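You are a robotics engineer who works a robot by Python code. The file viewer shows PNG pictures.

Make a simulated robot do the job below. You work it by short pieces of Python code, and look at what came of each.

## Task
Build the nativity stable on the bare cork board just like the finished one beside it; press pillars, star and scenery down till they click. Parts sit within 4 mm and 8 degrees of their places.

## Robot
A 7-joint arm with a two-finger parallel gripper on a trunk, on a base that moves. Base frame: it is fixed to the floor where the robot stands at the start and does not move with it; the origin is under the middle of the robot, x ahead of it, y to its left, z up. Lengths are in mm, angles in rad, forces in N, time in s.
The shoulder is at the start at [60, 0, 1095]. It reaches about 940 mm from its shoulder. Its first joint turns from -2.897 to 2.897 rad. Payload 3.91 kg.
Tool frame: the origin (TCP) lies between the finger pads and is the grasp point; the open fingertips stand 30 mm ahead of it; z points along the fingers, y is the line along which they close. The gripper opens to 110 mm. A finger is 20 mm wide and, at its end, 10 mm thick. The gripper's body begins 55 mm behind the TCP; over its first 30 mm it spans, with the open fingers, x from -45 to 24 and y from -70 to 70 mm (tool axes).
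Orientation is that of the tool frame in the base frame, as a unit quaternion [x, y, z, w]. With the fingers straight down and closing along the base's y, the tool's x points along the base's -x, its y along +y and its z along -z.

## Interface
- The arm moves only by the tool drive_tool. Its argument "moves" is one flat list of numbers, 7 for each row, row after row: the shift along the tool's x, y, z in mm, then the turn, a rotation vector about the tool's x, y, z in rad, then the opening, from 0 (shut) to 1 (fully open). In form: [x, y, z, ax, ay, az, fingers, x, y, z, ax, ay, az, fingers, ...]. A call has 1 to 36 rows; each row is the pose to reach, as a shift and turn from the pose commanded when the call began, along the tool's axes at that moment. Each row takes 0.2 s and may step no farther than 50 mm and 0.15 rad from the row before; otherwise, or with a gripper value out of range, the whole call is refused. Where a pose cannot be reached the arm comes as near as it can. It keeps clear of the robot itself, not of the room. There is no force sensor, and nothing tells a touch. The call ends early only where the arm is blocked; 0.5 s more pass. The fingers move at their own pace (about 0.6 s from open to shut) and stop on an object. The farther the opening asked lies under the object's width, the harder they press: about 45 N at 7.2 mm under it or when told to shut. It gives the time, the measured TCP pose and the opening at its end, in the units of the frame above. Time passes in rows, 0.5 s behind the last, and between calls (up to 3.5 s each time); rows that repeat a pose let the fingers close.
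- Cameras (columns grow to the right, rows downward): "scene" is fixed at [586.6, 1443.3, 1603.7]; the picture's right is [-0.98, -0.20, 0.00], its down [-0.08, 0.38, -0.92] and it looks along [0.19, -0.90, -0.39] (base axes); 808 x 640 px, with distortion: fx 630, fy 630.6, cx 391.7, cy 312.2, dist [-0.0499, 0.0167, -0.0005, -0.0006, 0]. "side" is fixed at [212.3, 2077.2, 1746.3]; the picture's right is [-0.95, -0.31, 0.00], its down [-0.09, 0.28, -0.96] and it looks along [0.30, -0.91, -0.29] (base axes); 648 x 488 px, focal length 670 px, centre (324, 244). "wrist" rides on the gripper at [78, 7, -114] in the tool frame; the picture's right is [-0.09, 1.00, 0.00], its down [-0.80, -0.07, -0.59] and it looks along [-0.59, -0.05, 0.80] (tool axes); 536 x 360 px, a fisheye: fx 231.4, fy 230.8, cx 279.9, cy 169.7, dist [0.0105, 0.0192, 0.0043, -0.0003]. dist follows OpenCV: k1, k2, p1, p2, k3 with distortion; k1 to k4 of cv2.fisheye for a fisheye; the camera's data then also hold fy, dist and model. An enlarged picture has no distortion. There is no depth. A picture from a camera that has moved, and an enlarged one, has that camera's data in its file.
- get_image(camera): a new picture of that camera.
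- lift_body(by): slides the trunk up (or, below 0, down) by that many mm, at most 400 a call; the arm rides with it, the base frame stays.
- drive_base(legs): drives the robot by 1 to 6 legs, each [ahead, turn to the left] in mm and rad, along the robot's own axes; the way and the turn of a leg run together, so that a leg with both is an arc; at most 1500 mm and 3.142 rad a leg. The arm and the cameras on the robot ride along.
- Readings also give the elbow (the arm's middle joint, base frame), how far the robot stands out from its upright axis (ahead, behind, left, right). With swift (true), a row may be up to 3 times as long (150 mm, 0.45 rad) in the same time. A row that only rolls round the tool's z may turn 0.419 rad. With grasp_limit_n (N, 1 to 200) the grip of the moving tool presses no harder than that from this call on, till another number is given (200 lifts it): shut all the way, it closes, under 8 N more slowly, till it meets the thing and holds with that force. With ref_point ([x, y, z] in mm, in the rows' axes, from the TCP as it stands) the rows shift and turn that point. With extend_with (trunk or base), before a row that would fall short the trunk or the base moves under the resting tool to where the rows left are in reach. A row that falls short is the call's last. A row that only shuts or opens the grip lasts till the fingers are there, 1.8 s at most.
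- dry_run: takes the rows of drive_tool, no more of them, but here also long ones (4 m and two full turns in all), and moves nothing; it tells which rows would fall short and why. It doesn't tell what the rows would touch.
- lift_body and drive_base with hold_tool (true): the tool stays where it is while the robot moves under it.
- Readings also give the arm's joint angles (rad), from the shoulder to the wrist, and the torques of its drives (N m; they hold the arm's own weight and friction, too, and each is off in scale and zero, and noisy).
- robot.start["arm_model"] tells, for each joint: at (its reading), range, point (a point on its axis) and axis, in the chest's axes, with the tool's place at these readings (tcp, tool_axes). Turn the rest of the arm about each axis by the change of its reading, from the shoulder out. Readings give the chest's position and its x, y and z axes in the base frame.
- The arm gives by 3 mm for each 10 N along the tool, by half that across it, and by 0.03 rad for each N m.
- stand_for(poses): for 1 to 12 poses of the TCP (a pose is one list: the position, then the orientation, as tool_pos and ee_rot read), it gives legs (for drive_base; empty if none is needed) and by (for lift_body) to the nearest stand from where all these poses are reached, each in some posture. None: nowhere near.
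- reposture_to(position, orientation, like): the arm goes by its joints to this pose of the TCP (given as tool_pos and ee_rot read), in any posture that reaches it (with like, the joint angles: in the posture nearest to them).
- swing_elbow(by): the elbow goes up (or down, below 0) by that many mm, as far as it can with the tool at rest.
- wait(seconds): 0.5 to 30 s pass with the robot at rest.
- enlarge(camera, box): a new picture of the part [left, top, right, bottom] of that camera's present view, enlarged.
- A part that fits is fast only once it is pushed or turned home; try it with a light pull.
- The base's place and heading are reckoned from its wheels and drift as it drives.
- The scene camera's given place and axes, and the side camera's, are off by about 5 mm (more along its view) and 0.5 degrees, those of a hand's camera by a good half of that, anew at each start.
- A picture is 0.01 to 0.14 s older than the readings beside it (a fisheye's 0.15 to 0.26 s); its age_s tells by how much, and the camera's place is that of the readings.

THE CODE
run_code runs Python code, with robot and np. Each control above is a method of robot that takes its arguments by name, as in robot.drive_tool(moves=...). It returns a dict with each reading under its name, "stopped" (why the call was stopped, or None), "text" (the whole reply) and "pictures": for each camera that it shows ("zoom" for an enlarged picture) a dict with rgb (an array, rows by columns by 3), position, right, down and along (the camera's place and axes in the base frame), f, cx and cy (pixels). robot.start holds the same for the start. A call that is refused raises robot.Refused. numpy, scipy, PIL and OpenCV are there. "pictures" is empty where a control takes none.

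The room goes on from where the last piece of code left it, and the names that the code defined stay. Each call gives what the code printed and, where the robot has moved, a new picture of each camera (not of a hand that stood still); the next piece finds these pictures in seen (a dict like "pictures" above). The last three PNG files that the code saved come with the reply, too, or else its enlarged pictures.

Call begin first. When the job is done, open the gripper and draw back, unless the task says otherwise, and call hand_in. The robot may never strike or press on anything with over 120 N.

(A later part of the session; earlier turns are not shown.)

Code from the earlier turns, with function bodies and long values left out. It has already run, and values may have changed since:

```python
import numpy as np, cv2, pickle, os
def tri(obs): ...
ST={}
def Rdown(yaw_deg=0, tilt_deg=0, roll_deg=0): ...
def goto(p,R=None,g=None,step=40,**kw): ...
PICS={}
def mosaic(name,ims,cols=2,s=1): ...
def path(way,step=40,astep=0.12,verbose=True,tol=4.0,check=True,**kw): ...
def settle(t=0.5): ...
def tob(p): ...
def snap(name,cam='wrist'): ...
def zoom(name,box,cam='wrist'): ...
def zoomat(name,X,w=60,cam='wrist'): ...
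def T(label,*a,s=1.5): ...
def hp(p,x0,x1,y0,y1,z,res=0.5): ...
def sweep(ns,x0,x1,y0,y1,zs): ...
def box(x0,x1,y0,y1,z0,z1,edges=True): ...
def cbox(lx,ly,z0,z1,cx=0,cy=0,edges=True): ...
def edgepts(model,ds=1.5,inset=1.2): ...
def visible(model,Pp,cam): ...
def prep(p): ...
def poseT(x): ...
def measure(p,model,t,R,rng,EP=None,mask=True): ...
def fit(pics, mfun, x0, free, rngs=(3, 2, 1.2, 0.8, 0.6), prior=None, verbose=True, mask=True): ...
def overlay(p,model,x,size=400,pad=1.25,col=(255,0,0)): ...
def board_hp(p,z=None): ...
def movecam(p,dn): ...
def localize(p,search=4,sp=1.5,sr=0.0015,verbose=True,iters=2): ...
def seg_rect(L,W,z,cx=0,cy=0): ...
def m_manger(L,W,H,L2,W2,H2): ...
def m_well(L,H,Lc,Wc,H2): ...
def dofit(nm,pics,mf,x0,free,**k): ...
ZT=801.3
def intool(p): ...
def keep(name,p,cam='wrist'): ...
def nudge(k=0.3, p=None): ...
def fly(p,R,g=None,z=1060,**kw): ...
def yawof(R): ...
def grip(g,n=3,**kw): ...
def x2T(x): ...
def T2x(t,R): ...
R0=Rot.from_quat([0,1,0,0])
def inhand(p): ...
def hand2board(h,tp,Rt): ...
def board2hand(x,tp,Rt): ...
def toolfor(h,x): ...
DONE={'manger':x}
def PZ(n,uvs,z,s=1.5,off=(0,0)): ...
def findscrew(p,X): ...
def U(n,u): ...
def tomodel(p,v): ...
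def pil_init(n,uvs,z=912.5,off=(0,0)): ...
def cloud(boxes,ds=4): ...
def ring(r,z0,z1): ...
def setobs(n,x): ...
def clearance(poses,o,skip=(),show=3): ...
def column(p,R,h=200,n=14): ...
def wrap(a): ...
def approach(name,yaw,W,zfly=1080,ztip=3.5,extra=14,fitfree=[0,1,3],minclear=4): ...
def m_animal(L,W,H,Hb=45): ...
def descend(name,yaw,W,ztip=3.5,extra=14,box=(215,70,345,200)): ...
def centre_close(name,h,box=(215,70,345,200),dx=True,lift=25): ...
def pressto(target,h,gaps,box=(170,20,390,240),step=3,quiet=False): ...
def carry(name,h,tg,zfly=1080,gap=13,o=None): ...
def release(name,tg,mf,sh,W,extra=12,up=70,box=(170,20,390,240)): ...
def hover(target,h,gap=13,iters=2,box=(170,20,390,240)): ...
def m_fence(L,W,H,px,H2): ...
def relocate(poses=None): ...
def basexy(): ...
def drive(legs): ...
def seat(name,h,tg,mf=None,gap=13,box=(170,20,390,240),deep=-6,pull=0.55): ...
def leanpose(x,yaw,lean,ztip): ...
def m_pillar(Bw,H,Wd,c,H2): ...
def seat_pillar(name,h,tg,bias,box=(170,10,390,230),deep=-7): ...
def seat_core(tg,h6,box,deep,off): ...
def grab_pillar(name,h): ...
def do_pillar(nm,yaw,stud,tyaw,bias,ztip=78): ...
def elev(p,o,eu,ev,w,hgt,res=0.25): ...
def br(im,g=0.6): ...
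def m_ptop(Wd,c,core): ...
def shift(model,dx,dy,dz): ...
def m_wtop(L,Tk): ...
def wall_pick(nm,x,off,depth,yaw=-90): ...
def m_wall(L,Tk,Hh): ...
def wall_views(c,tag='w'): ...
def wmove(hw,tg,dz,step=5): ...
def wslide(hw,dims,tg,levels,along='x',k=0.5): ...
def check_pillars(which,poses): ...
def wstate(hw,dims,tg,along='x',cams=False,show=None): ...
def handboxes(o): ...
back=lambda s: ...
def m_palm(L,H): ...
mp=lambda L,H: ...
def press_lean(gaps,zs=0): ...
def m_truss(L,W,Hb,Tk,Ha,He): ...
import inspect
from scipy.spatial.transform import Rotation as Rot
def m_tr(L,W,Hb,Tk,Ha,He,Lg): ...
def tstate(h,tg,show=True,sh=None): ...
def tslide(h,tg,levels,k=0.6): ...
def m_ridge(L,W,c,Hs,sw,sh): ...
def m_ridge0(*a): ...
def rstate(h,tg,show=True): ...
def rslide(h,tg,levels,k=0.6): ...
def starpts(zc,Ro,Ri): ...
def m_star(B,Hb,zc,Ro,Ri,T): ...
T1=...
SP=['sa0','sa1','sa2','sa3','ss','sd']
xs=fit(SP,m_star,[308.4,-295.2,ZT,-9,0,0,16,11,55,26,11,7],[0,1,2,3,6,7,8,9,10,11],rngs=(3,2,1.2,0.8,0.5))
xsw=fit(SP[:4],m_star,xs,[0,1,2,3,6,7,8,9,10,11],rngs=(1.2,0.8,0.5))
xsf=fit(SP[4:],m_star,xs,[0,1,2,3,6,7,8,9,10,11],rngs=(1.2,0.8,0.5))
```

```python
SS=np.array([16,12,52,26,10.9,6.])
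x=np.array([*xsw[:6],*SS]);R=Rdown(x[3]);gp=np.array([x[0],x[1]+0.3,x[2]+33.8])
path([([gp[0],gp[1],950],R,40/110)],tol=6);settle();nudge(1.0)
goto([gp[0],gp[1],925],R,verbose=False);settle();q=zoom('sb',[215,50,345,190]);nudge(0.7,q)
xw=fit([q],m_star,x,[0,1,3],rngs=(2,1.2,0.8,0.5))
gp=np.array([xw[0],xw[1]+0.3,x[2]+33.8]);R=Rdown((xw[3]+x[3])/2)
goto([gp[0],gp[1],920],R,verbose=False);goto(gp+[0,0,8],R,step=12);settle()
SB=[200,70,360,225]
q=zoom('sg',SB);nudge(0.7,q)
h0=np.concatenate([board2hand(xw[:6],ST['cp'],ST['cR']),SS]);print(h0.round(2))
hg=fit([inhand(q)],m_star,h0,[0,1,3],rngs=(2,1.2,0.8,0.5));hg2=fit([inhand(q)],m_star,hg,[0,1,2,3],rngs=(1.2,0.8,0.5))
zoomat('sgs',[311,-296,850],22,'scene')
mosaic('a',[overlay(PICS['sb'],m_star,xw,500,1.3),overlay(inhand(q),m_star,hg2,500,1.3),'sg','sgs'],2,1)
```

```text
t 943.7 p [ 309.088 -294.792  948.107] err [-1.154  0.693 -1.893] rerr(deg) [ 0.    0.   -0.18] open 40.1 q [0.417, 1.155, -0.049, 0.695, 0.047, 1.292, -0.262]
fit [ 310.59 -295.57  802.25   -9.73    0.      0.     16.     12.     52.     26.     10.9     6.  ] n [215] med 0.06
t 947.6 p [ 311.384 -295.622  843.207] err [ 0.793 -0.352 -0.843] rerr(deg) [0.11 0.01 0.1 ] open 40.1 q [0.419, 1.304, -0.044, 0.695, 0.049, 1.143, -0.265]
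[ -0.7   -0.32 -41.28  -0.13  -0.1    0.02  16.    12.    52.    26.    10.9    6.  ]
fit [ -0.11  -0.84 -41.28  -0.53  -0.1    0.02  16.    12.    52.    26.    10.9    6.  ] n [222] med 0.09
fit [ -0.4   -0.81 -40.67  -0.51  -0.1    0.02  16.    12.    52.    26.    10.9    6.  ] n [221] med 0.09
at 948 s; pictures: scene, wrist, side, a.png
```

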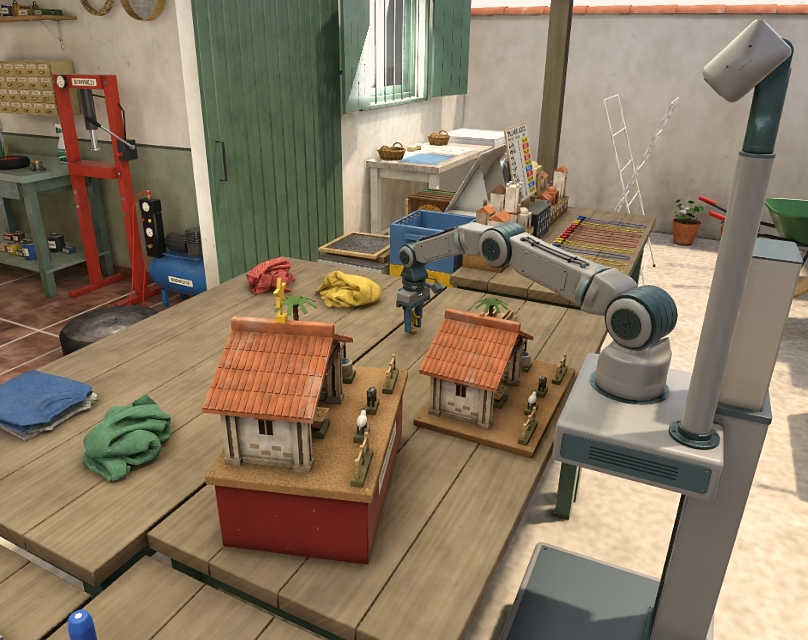

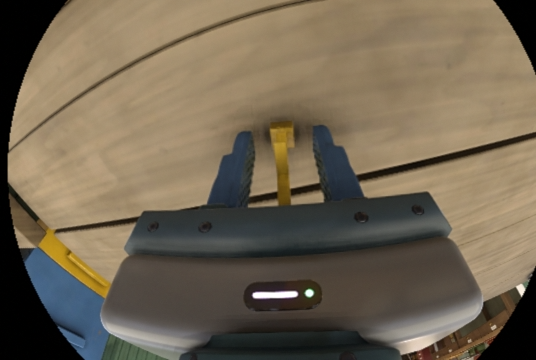

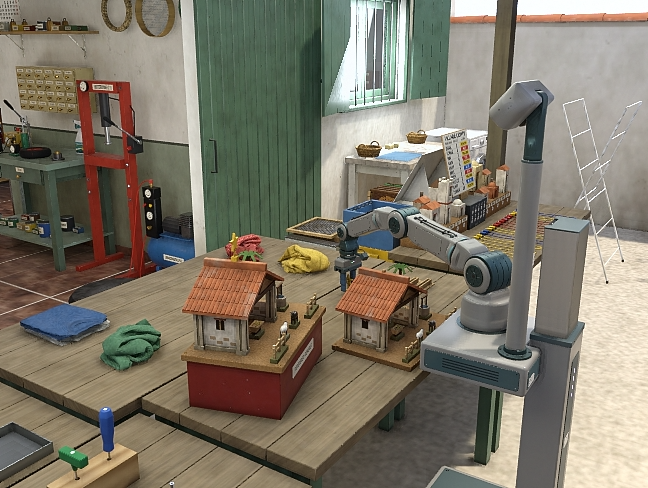

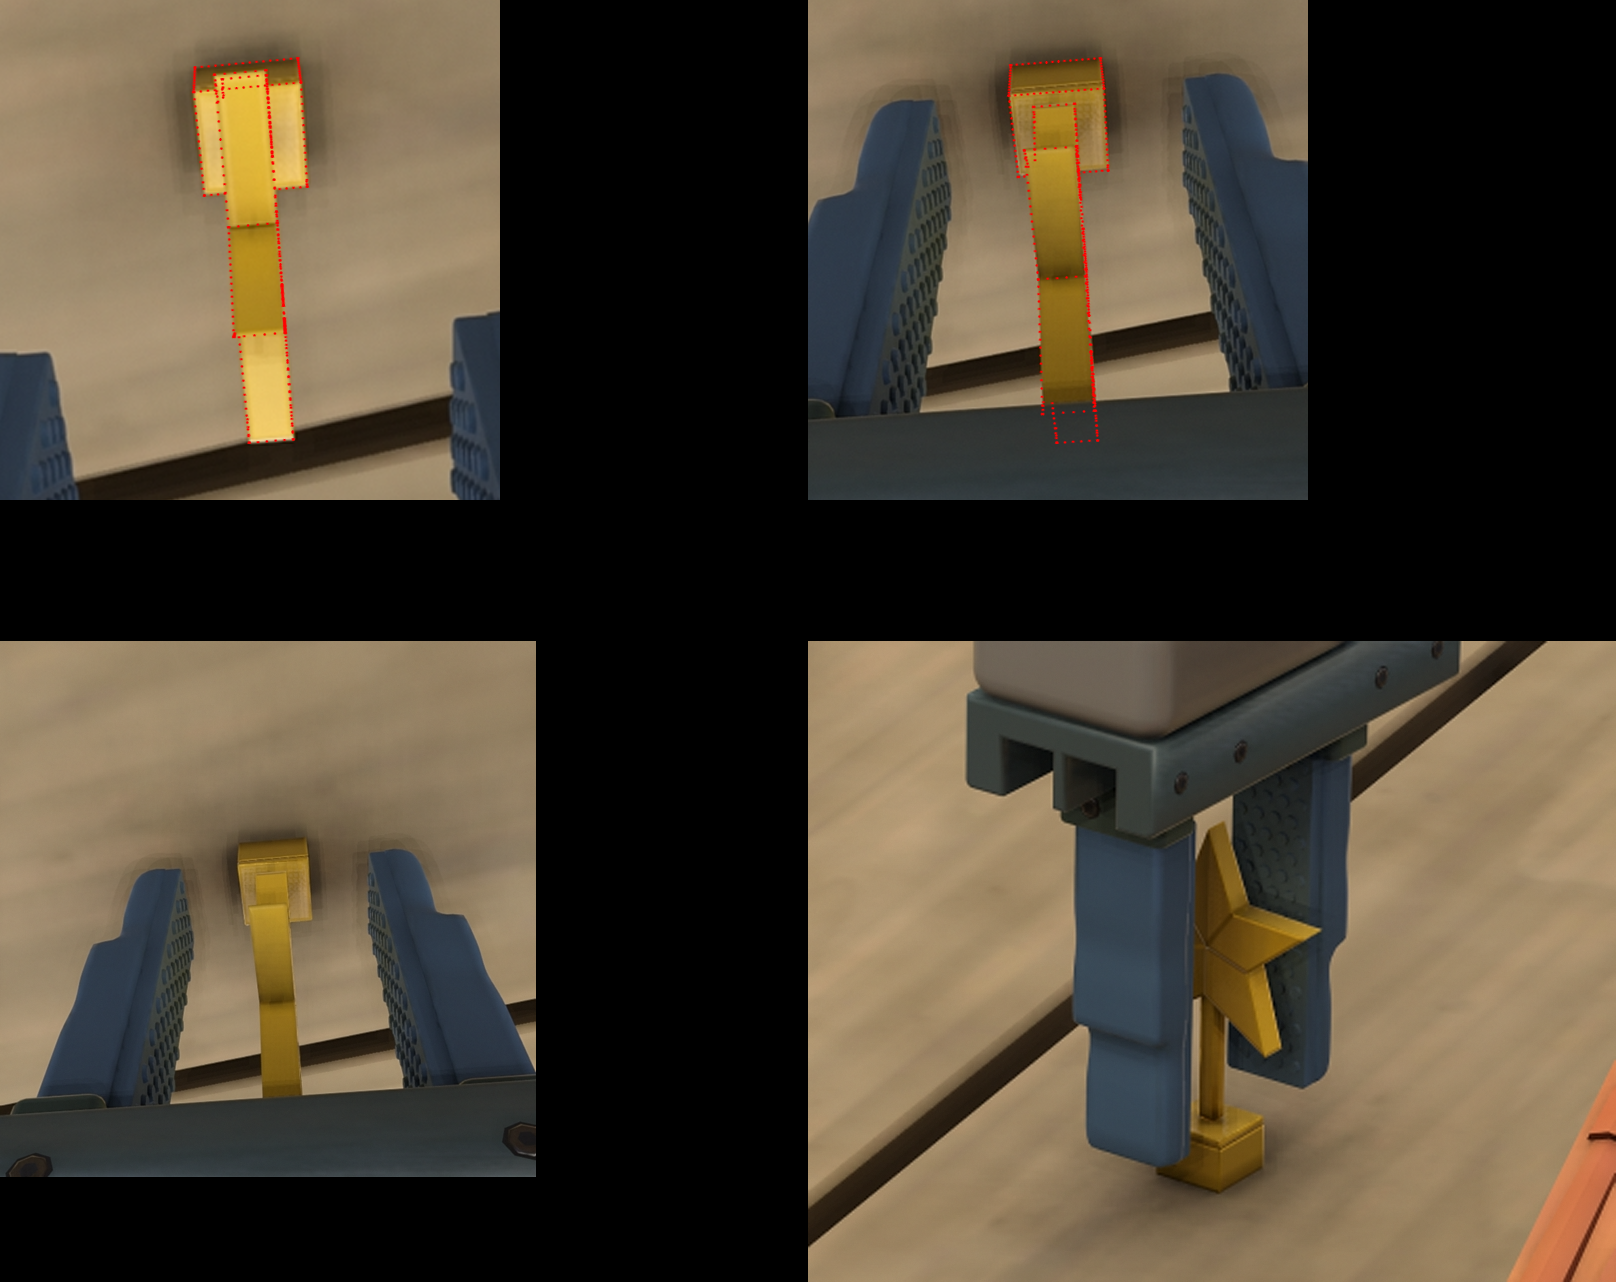

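```python
Rh=ST['cR']*R0.inv()
goto(ST['cp']+Rh.apply([0,hg[1]+0.3,0])+[0,0,-7.2],Rot.from_euler('z',-0.3,degrees=True)*ST['cR'],step=5,verbose=False);settle()
q=zoom('sg',SB);h0=hg2.copy();h0[1]=-0.3;h0[2]+=7.2;h0[3]=0
hg=fit([inhand(q)],m_star,h0,[0,1,2,3],rngs=(2,1.2,0.8,0.5))
assert -36<hg[2]<-32 and abs(hg[1])<2
grip(0,4,verbose=False);settle();q=zoom('sc',SB);print('opening',ST['o'],ST['p'],ST['cp'])
hc=fit([inhand(q)],m_star,[hg[0],-0.3,*hg[2:]],[0,1,2,3],rngs=(1.5,1,0.7,0.5))
goto(ST['cp']+[0,0,25],step=8);settle();q=zoom('sh',SB)
hh=fit([inhand(q)],m_star,hc,[0,1,2,3],rngs=(1.5,1,0.7,0.5));hh2=fit([inhand(q)],m_star,hh,[0,1,2,3,4,5],rngs=(1,0.7,0.5));print('opening',ST['o'])
zoomat('sgs',[311,-296,870],22,'scene')
mosaic('a',[overlay(inhand(q),m_star,hh,600,1.3),'sh','sgs'],2,1)
```

```text
fit [  0.25   0.51 -34.5    0.07  -0.1    0.02  16.    12.    52.    26.    10.9    6.  ] n [196] med 0.07
opening 15.3 [ 308.725 -296.133  837.007] [ 311.217 -295.974  836.334]
fit [ -0.36  -0.56 -32.65  -0.53  -0.1    0.02  16.    12.    52.    26.    10.9    6.  ] n [182] med 0.08
t 952.2 p [ 311.05  -295.92   861.707] err [-0.167  0.054  0.373] rerr(deg) [ 0.02  0.05 -0.16] open 15.3 q [0.419, 1.274, -0.045, 0.7, 0.049, 1.168, -0.258]
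fit [ -0.03  -0.56 -33.14  -0.53  -0.1    0.02  16.    12.    52.    26.    10.9    6.  ] n [185] med 0.08
fit [ -0.13  -0.67 -33.02  -0.49  -0.26   0.06  16.    12.    52.    26.    10.9    6.  ] n [185] med 0.07
opening 15.3
at 953 s; pictures: scene, wrist, side, a.png
```

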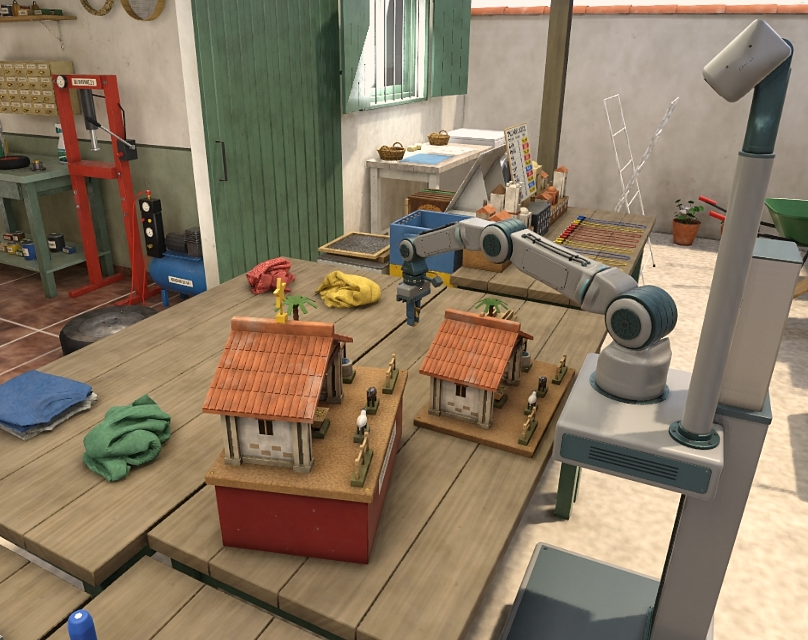

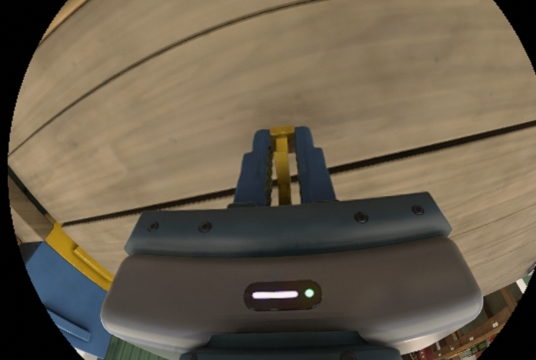

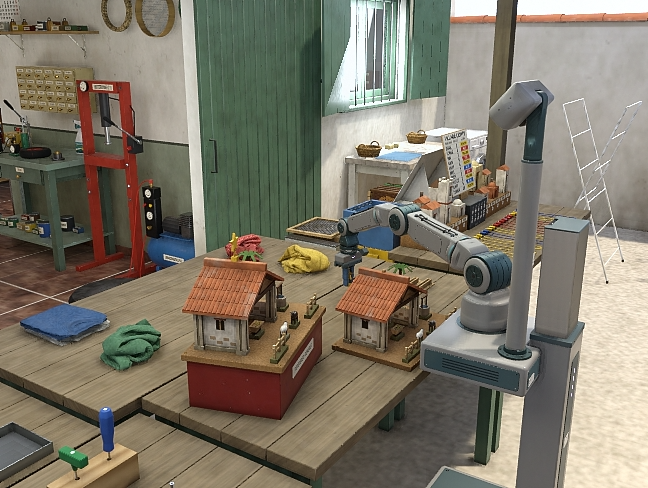

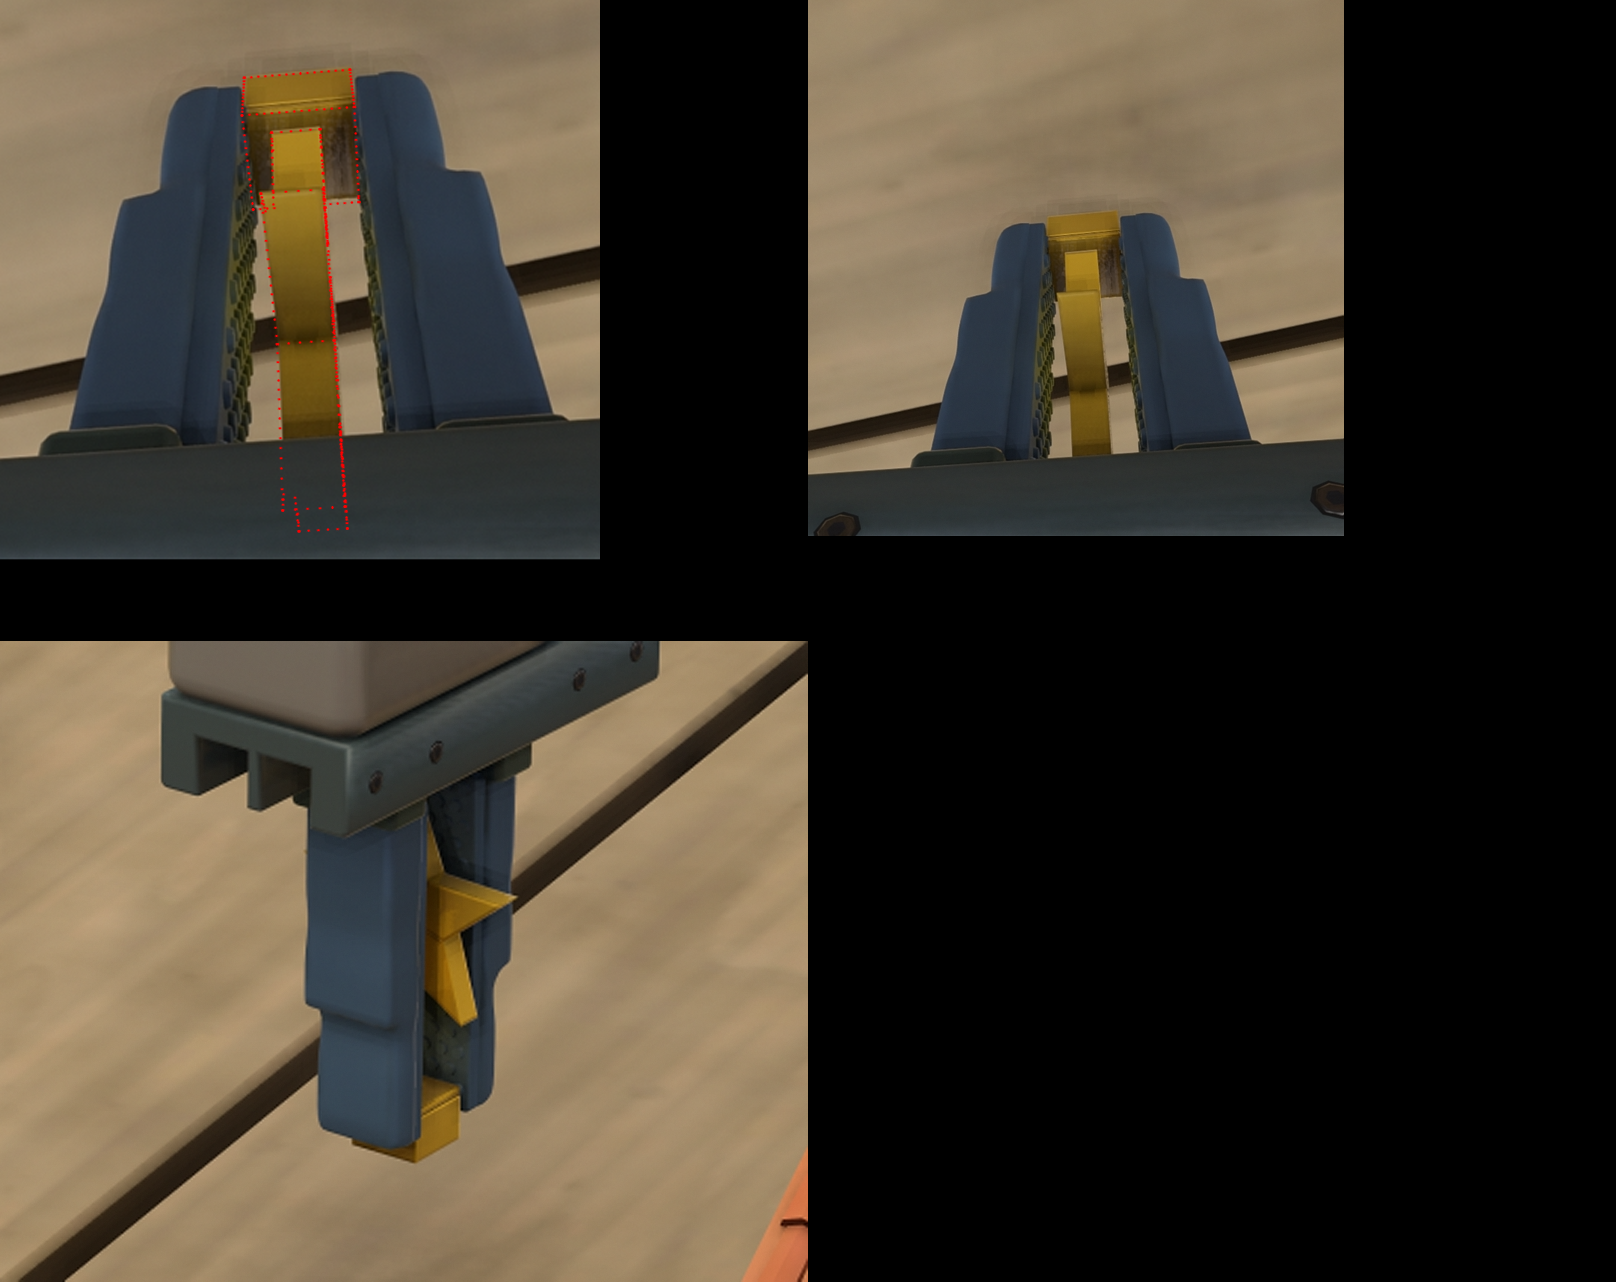

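```python
h=hh.copy();h[0]=0.2;h[2]=-33.5;h[3]=-0.3;h[4]=0;h[5]=0
xr=DONE['roof'];tg=np.array([xr[0],xr[1],xr[2],90+xr[3],0,0.]);p_,R_=toolfor(h[:6],tg);print(p_)
c=ST['cp'].copy()
path([([c[0]-10,c[1]+5,950],ST['cR'],0),([210,-220,1110],Rdown(10),0),([60,-40,1130],R_,0),([p_[0],p_[1],1130],R_,0)],tol=8,step=30)
goto(p_+[0,0,32],R_,step=15);settle()
WB=[130,0,430,215]
def sstate(h,tg,show=True):
    settle();zoom('wa',WB);q=localize('wa',verbose=False)
    if not q['loc']: print('NOLOC')
    xb=np.concatenate([hand2board(h[:6],q['tp'],Rot.from_quat(q['tq'])),SS])
    xr_=fit([q],m_ridge0,DONE['roof'],[0,1,3],verbose=False,rngs=(1.2,0.8,0.5))
    hi=fit([inhand(zoom('sh',SB))],m_star,np.concatenate([h[:6],SS]),[0,1,2,3],verbose=False,rngs=(1.2,0.8,0.5))
    zoomat('shs',xb[:3]+[0,0,25],24,'scene');zoomat('shd',xb[:3]+[0,0,25],21,'side')
    xf=fit(['shs','shd'],m_star,xb,[0,1,2],verbose=False,rngs=(1.2,0.8,0.5))
    print('wrist',(xb[:6]-tg).round(2),'fixed',(xf[:3]-tg[:3]).round(2),'inhand',hi[:4].round(2),'roof',(xr_-DONE['roof'])[[0,1,3]].round(2),'cmd-act z %.1f'%(ST['cp'][2]-q['tp'][2]))
    if show: mosaic('a',[overlay(PICS['shs'],m_star,xf,640,1.6),overlay(PICS['shd'],m_star,xf,640,1.6),'wa','sh'],2,1)
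    return q,xb,xf
q,xb,xf=sstate(h,tg)
```

```text
[  -0.882   -0.251 1067.014]
t 958.3 p [   0.539    1.071 1128.107] err [ 1.42   1.323 -1.893] rerr(deg) [-0.3   0.37 -0.07] open 15.3 q [0.358, -0.052, 0.36, 2.143, 0.016, 1.054, -1.562]
t 959.4 p [   0.119    1.476 1098.907] err [ 1.     1.727 -0.108] rerr(deg) [-0.18  0.14 -0.07] open 15.3 q [0.351, -0.016, 0.36, 2.203, 0.003, 0.955, -1.55]
wrist [ 0.97  0.84 32.09 -0.15  0.09  0.15] fixed [-0.53  3.01 31.7 ] inhand [ -0.41  -0.45 -32.54  -0.54] roof [ 0.18 -0.01 -0.15] cmd-act z -0.1
at 960 s; pictures: scene, wrist, side, a.png
```

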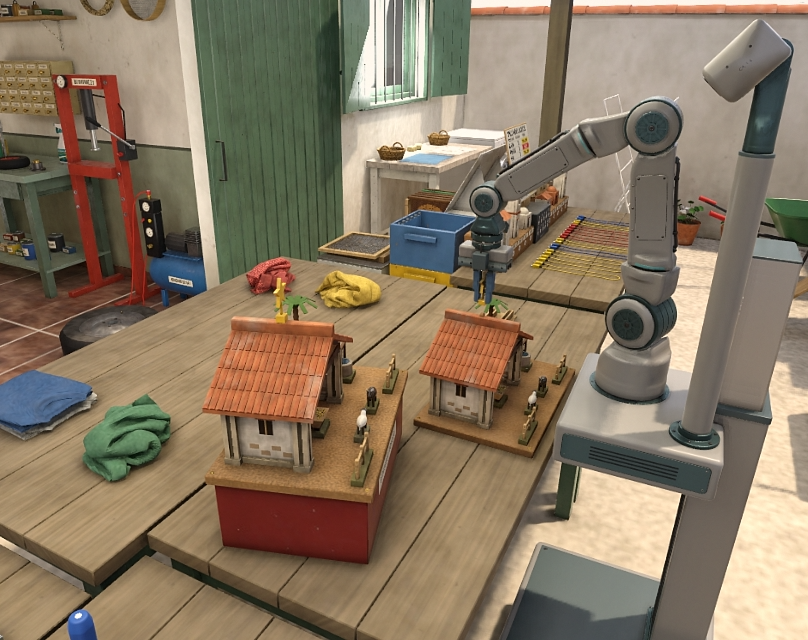

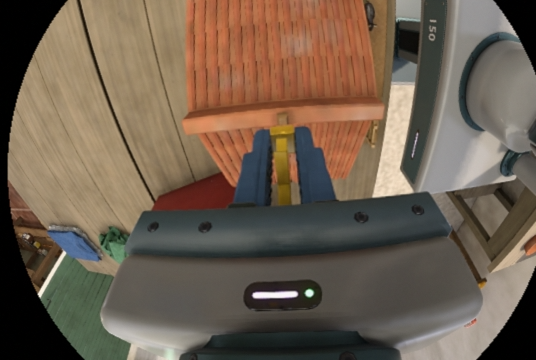

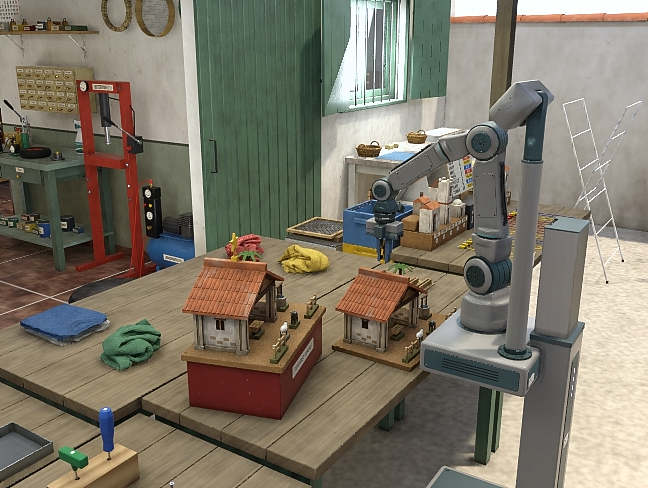

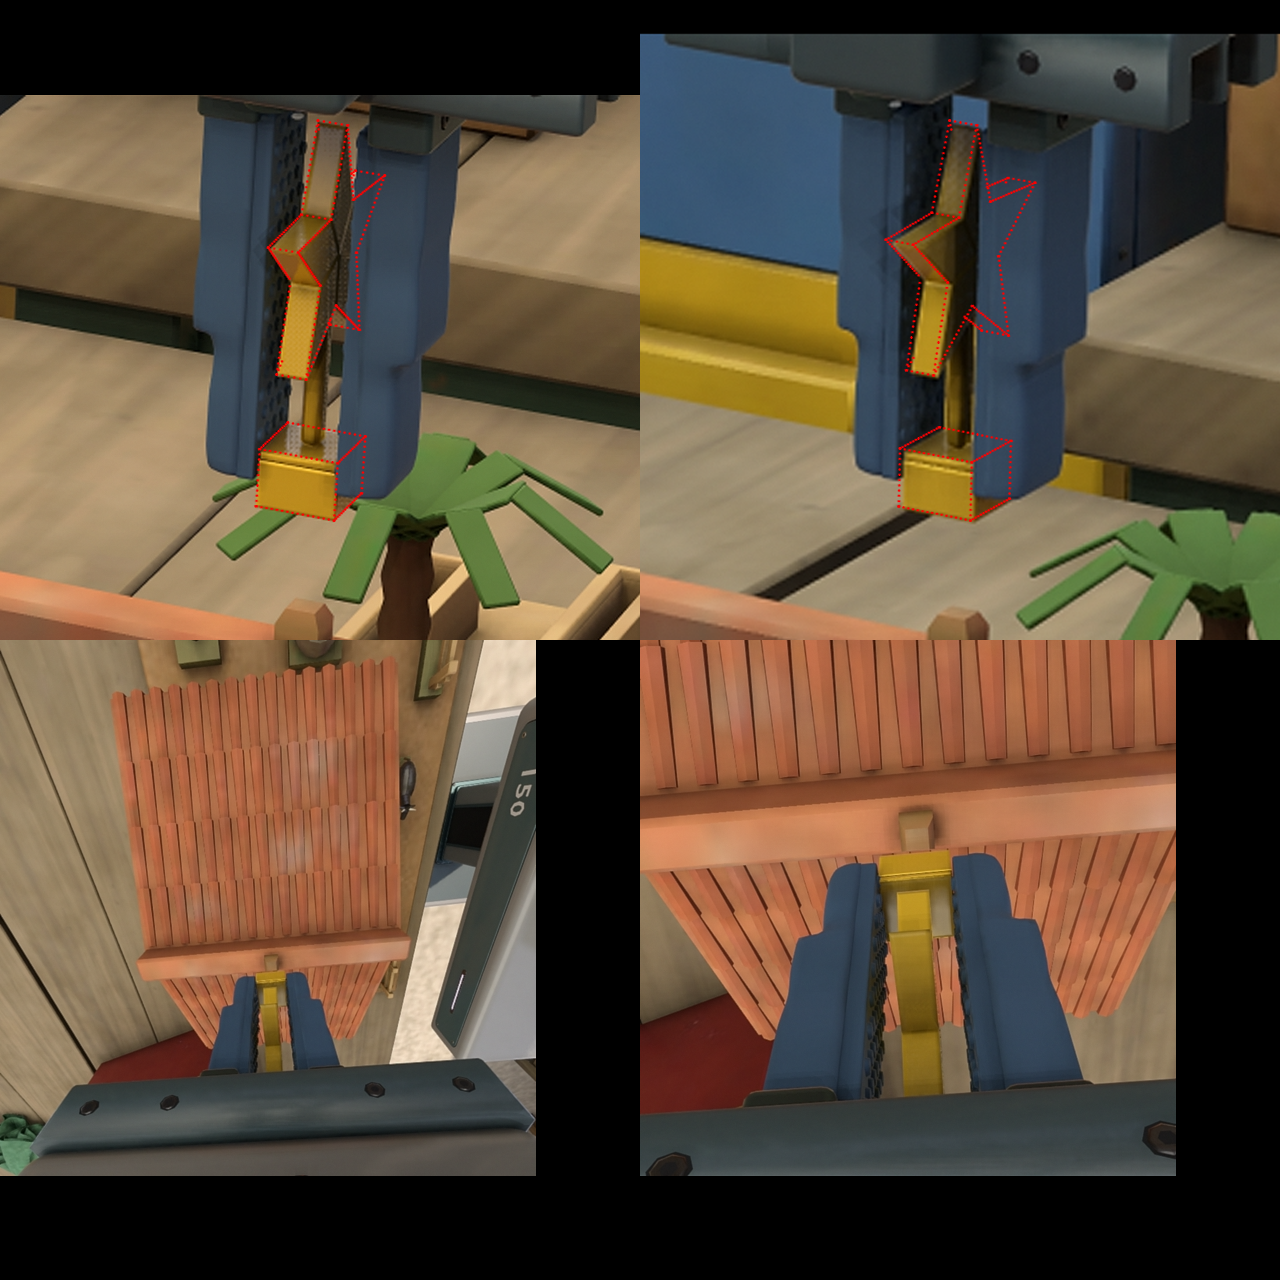

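```python
h[0]=0.6;h[2]=-34.3;h[1]=-0.35;h[3]=-0.4
def sstate(h,tg,show=True):
    settle();zoom('wa',WB);q=localize('wa',verbose=False)
    if not q['loc']: print('NOLOC')
    xb=np.concatenate([hand2board(h[:6],q['tp'],Rot.from_quat(q['tq'])),SS])
    xr_=fit([q],m_ridge0,DONE['roof'],[0,1,3],verbose=False,rngs=(1.2,0.8,0.5))
    hi=fit([inhand(zoom('sh',SB))],m_star,np.concatenate([h[:6],SS]),[0,1,3],verbose=False,rngs=(1.2,0.8,0.5))
    zoomat('shs',xb[:3]+[0,0,25],24,'scene');zoomat('shd',xb[:3]+[0,0,25],21,'side')
    xf=fit(['shs','shd'],m_star,xb,[0,2],verbose=False,rngs=(1.2,0.8,0.5))
    print('wrist',(xb[:6]-tg).round(2),'fixed',(xf[:3]-tg[:3])[[0,2]].round(2),'inhand',hi[[0,1,3]].round(2),'roof',(xr_-DONE['roof'])[[0,1,3]].round(2),'cmd-act z %.1f'%(ST['cp'][2]-q['tp'][2]))
    if show: mosaic('a',[overlay(PICS['shs'],m_star,xf,640,1.6),overlay(PICS['shd'],m_star,xf,640,1.6),'wa','sh'],2,1)
    return q,xb,xf
def sslide(h,tg,levels,k=0.6):
    for dz in levels:
        wmove(h[:6],tg,dz,step=3 if dz<15 else 8);q,xb,xf=sstate(h,tg)
        lag=q['tp'][2]-ST['cp'][2]
        if lag>1.3: print('BINDS or seated at',xb[2]-tg[2]);return False,q,xb
        cz=ST['cp'][2];nudge(k,q)
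        if dz<8: ST['cp'][2]=cz
    return True,q,xb
nudge(1.0,q)
ok,q,xb=sslide(h,tg,[18,12,10.5,9],k=0.6)
```

```text
wrist [ 0.03 -0.07 17.55 -0.22  0.1   0.15] fixed [-0.79 17.3 ] inhand [ 0.23 -0.44 -0.48] roof [ 0.23  0.05 -0.09] cmd-act z 0.5
wrist [-0.    0.01 13.44  0.29 -0.03  0.13] fixed [-0.55 12.17] inhand [ 0.22 -0.38 -0.38] roof [-0.18  0.37 -0.07] cmd-act z -1.4
BINDS or seated at 13.442591283619095
at 963 s; pictures: scene, wrist, side, a.png
```

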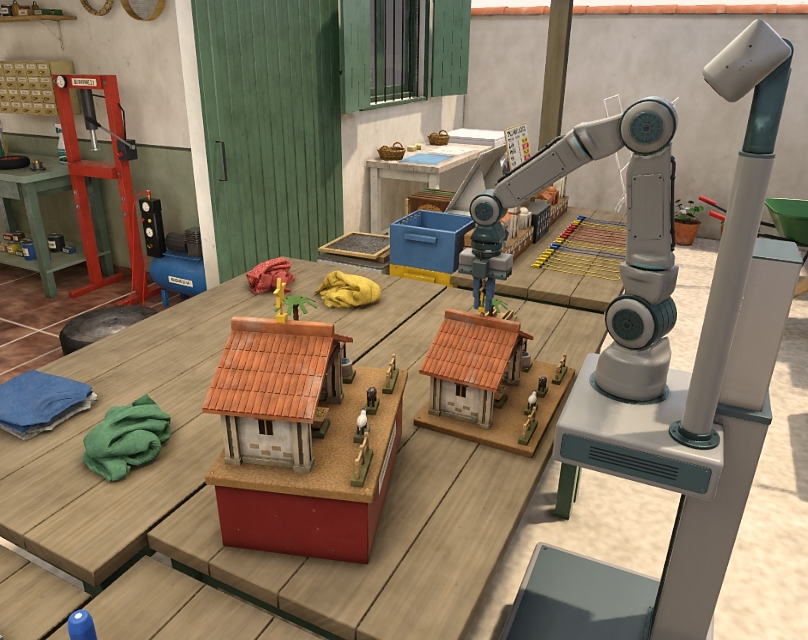

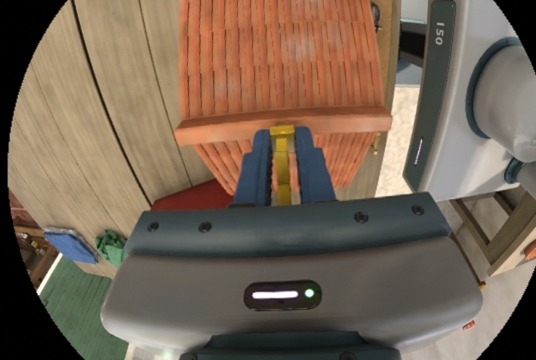

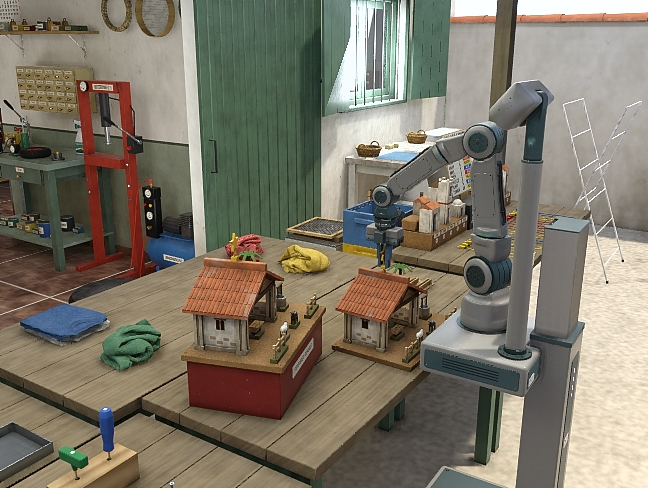

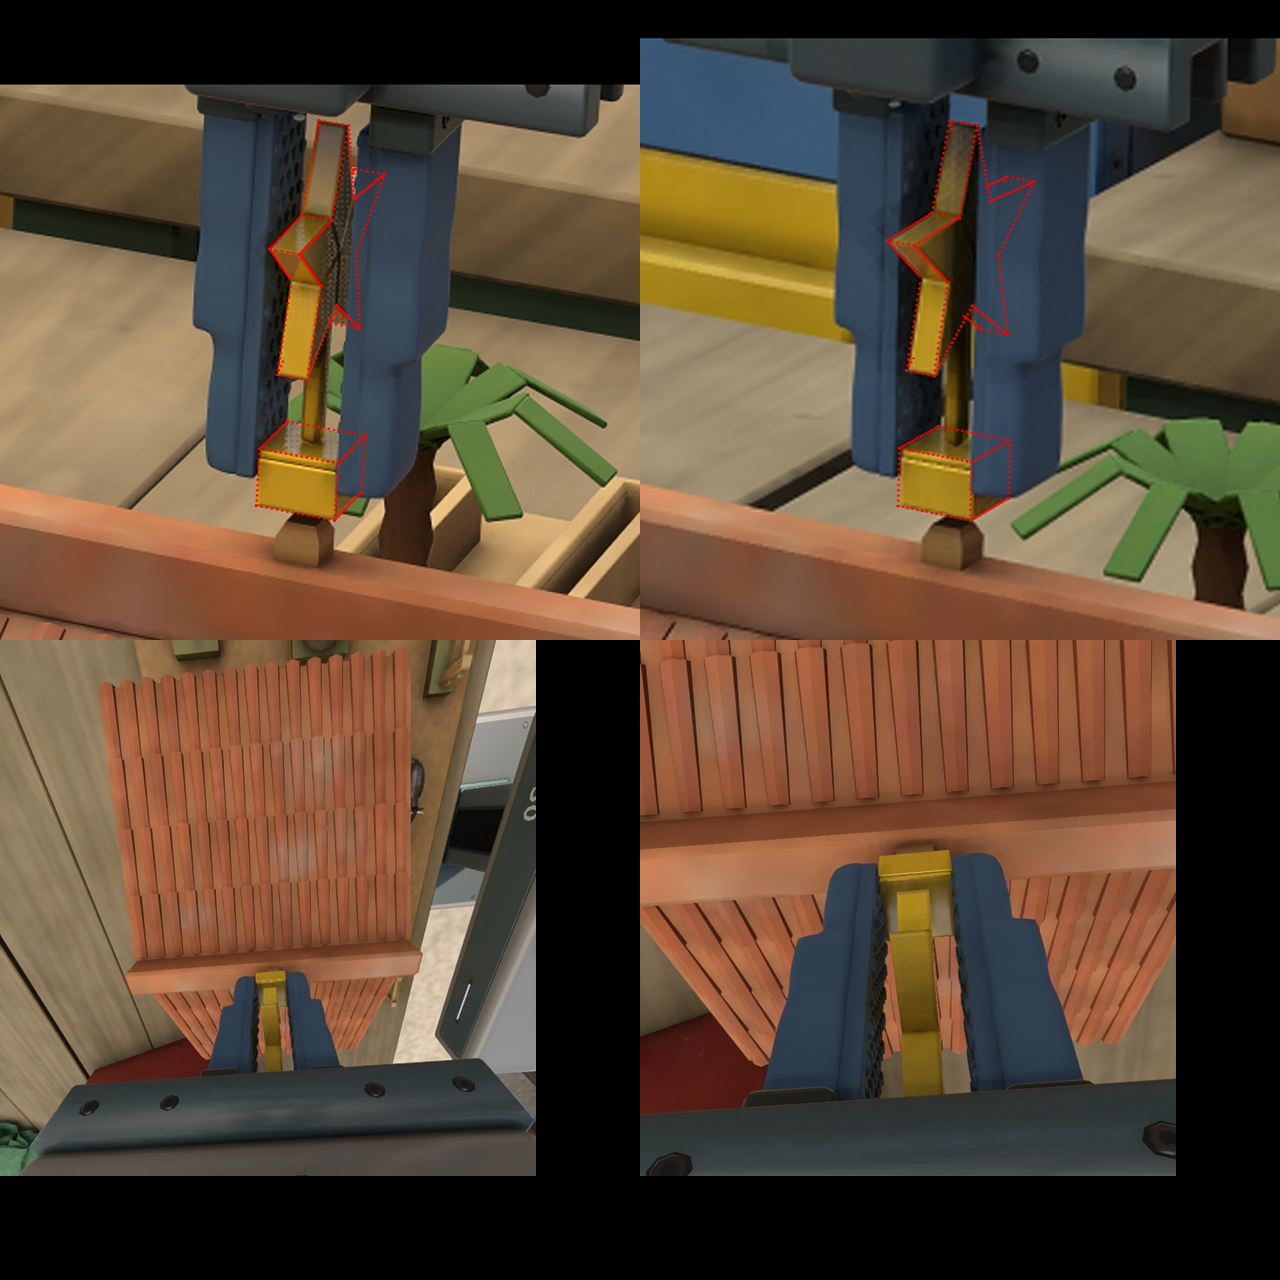

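```python
h[0]=0.25;h[1]=-0.38
def sstate2(h,tg,show=True):
    settle();q=zoom('wa',[150,30,410,215])
    xr_=fit([q],m_ridge0,DONE['roof'],[0,1,2,3],verbose=False,rngs=(2,1.2,0.8,0.5))
    d=(DONE['roof']-xr_)
    Rz=Rot.from_euler('z',d[3],degrees=True)
    tp=DONE['roof'][:3]+Rz.apply(q['tp']-xr_[:3]);tR=Rz*Rot.from_quat(q['tq'])
    qq={'tp':tp,'tq':tR.as_quat()}
    xb=np.concatenate([hand2board(h[:6],tp,tR),SS])
    hi=fit([inhand(zoom('sh',SB))],m_star,np.concatenate([h[:6],SS]),[0,1,3],verbose=False,rngs=(1.2,0.8,0.5))
    zoomat('shs',xb[:3]+[0,0,25],24,'scene');zoomat('shd',xb[:3]+[0,0,25],21,'side')
    xf=fit(['shs','shd'],m_star,xb,[0,2],verbose=False,rngs=(1.2,0.8,0.5))
    print('wrist',(xb[:6]-tg).round(2),'fixed',(xf[:3]-tg[:3])[[0,2]].round(2),'inhand',hi[[0,1,3]].round(2),'read-true',(-d[:4]).round(2),'cmd-act z %.1f'%(ST['cp'][2]-tp[2]))
    if show: mosaic('a',[overlay(PICS['shs'],m_star,xf,640,1.6),overlay(PICS['shd'],m_star,xf,640,1.6),overlay(q,m_ridge0,xr_,640,1.1),'sh'],2,1)
    return qq,xb,xf
q,xb,xf=sstate2(h,tg)
zoomat('shs',[0,0,1035],16,'scene');zoomat('shd',[0,0,1035],14,'side')
def m_stud(sw,sh,st): return [cbox(sw,sw,0,sh*0.55),cbox(st,st,sh-0.05,sh)]
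xst=fit(['shs','shd'],m_stud,[*DONE['roof'][:6],9,8,5.4],[0,2,6,7,8],rngs=(1,0.7,0.5,0.4));print(xst[:3]-tg[:3])
mosaic('b',[overlay(PICS[k],m_stud,xst,600,3) for k in ['shs','shd']],2,1)
```

```text
wrist [-0.07 -0.48 12.63  0.32 -0.03  0.1 ] fixed [-0.35 11.99] inhand [ 0.22 -0.36 -0.2 ] read-true [-0.25  1.23 -0.31 -0.03] cmd-act z -0.6
fit [  -0.47   -0.05 1033.37   -0.07    0.     -0.26    9.76    7.99    5.84] n [48, 37] med 0.08
[-0.143  0.    -0.143]
at 963 s; pictures: scene, wrist, side, a.png, b.png
```

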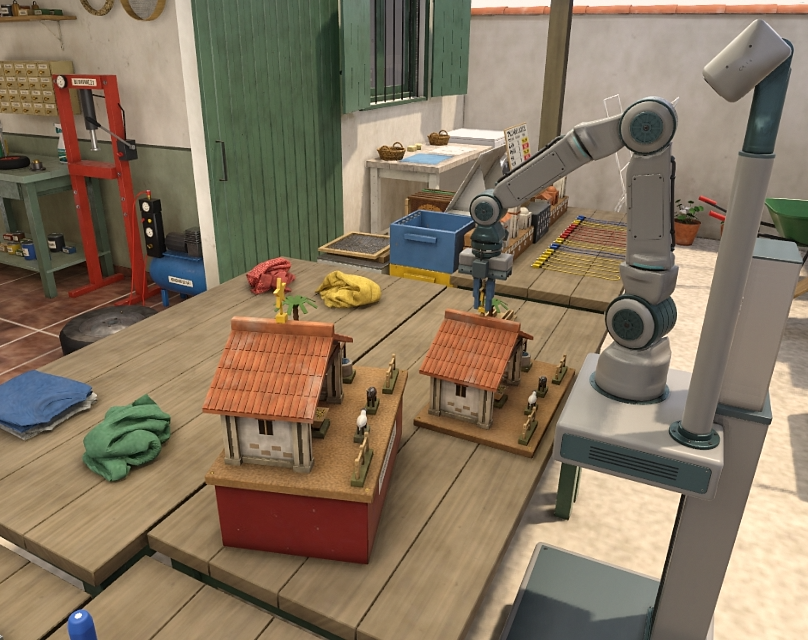

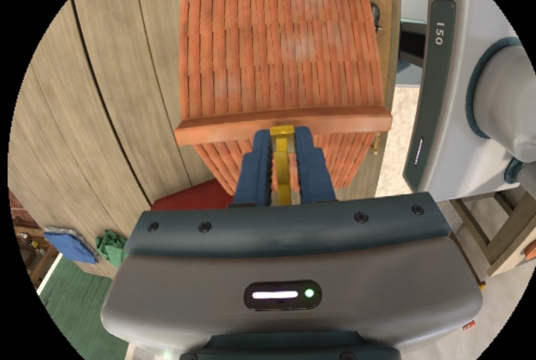

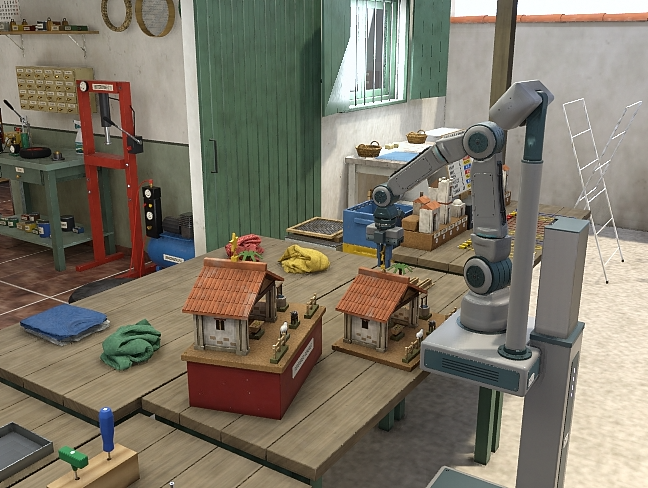

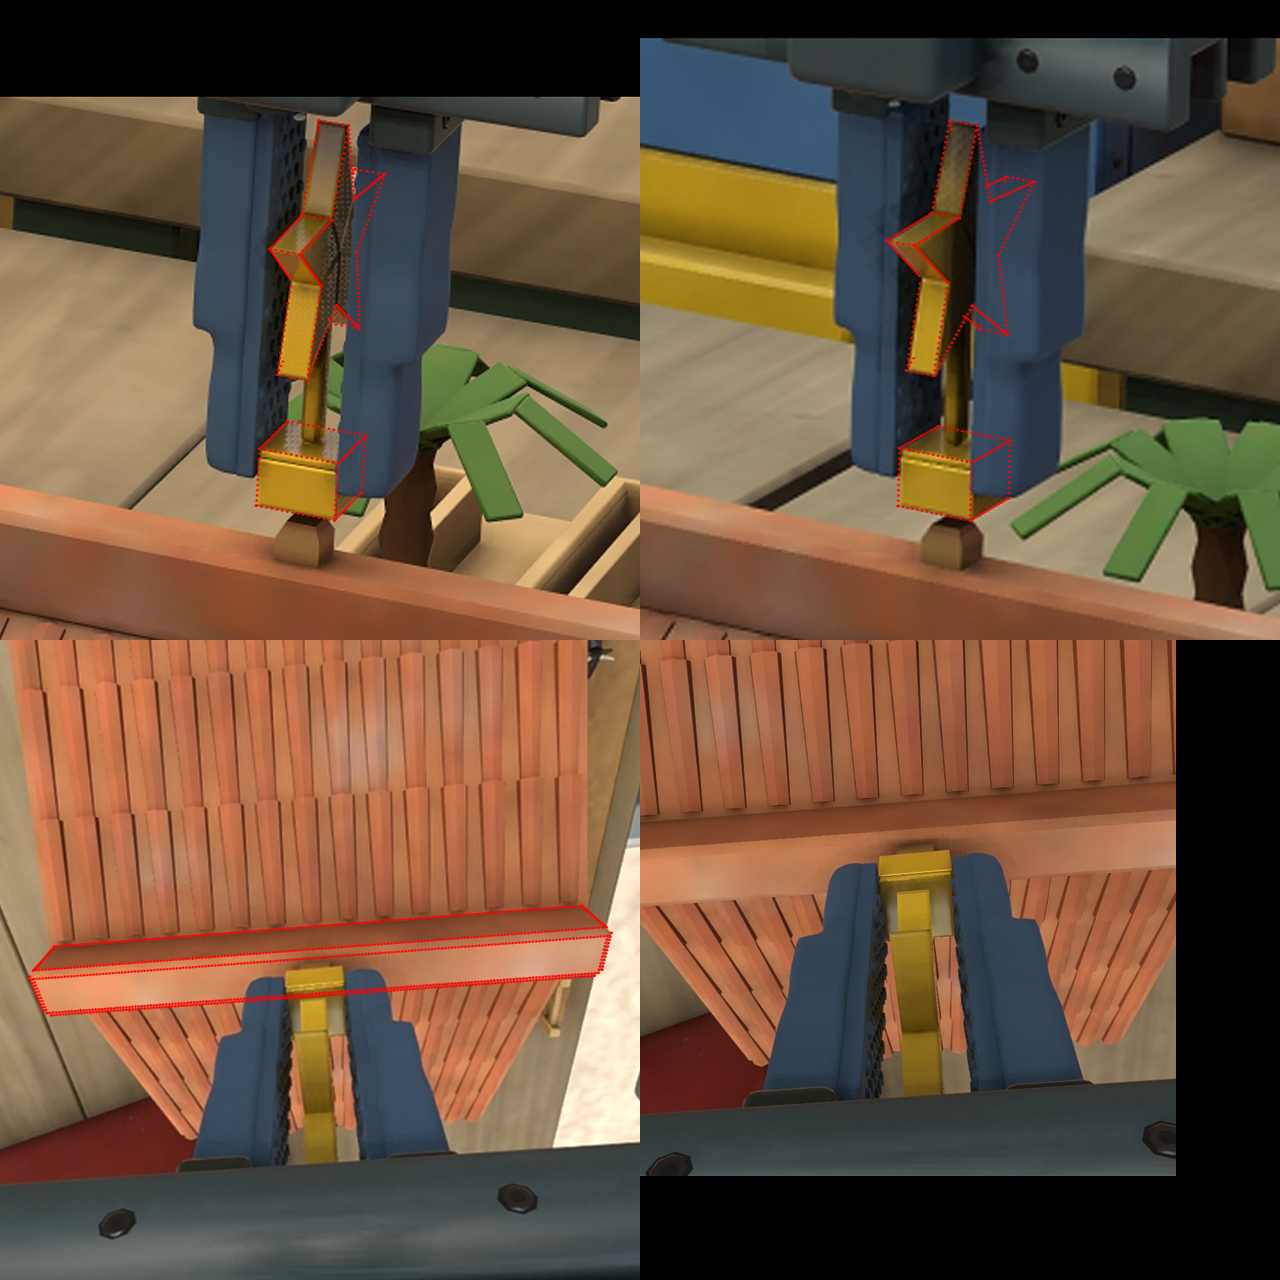

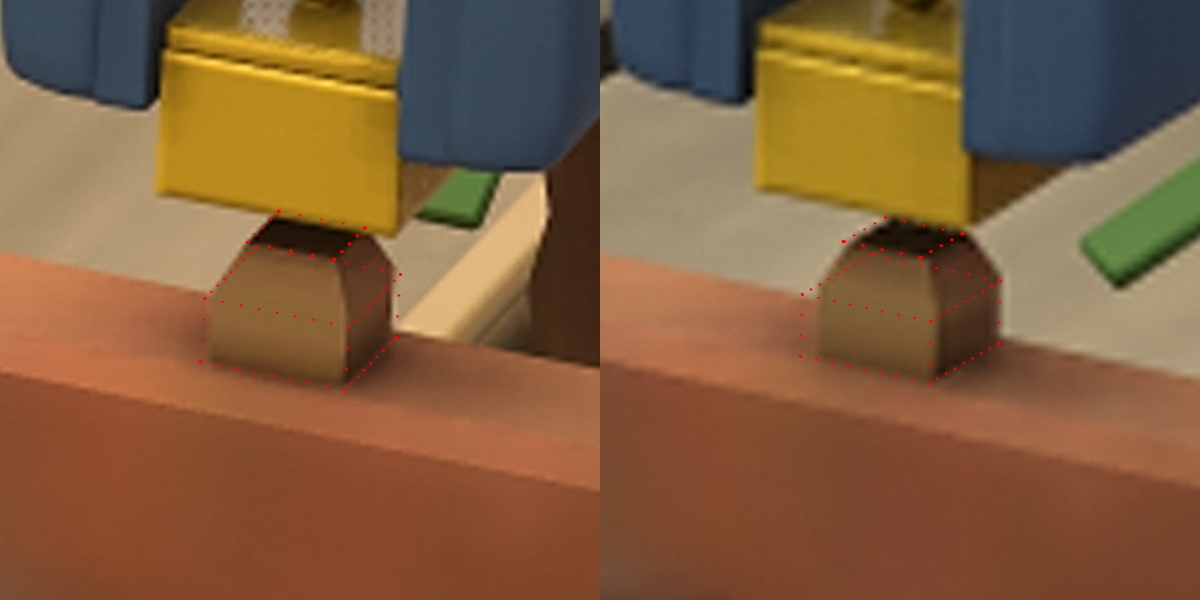

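```python
h[2]=-34.6;h[0]=0.4
def sslide2(h,tg,levels,k=0.6):
    for dz in levels:
        wmove(h[:6],tg,dz,step=3);q,xb,xf=sstate2(h,tg)
        lag=q['tp'][2]-ST['cp'][2]
        if lag>1.6: print('BINDS or seated at',xb[2]-tg[2]);return False,q,xb
        cz=ST['cp'][2];nudge(k,q)
        if dz<8: ST['cp'][2]=cz
    return True,q,xb
nudge(0.6,q)
ok,q,xb=sslide2(h,tg,[9,6.5,4],k=0.5)
```

```text
wrist [-0.01 -0.11  8.44 -0.16 -0.01  0.12] fixed [-0.28  8.04] inhand [ 0.37 -0.45 -0.41] read-true [ 0.55  0.18  0.51 -0.19] cmd-act z 0.6
wrist [ 0.14 -0.    6.81 -0.16  0.02  0.16] fixed [-0.3   6.47] inhand [ 0.37 -0.45 -0.41] read-true [ 0.09  0.26  0.16 -0.11] cmd-act z -0.3
wrist [ 0.35 -0.01  4.26  0.39  0.34 -0.34] fixed [-0.21  3.94] inhand [ 0.4  -0.38 -0.28] read-true [ 0.16  1.3   0.3  -0.16] cmd-act z -0.3
at 967 s; pictures: scene, wrist, side, a.png
```

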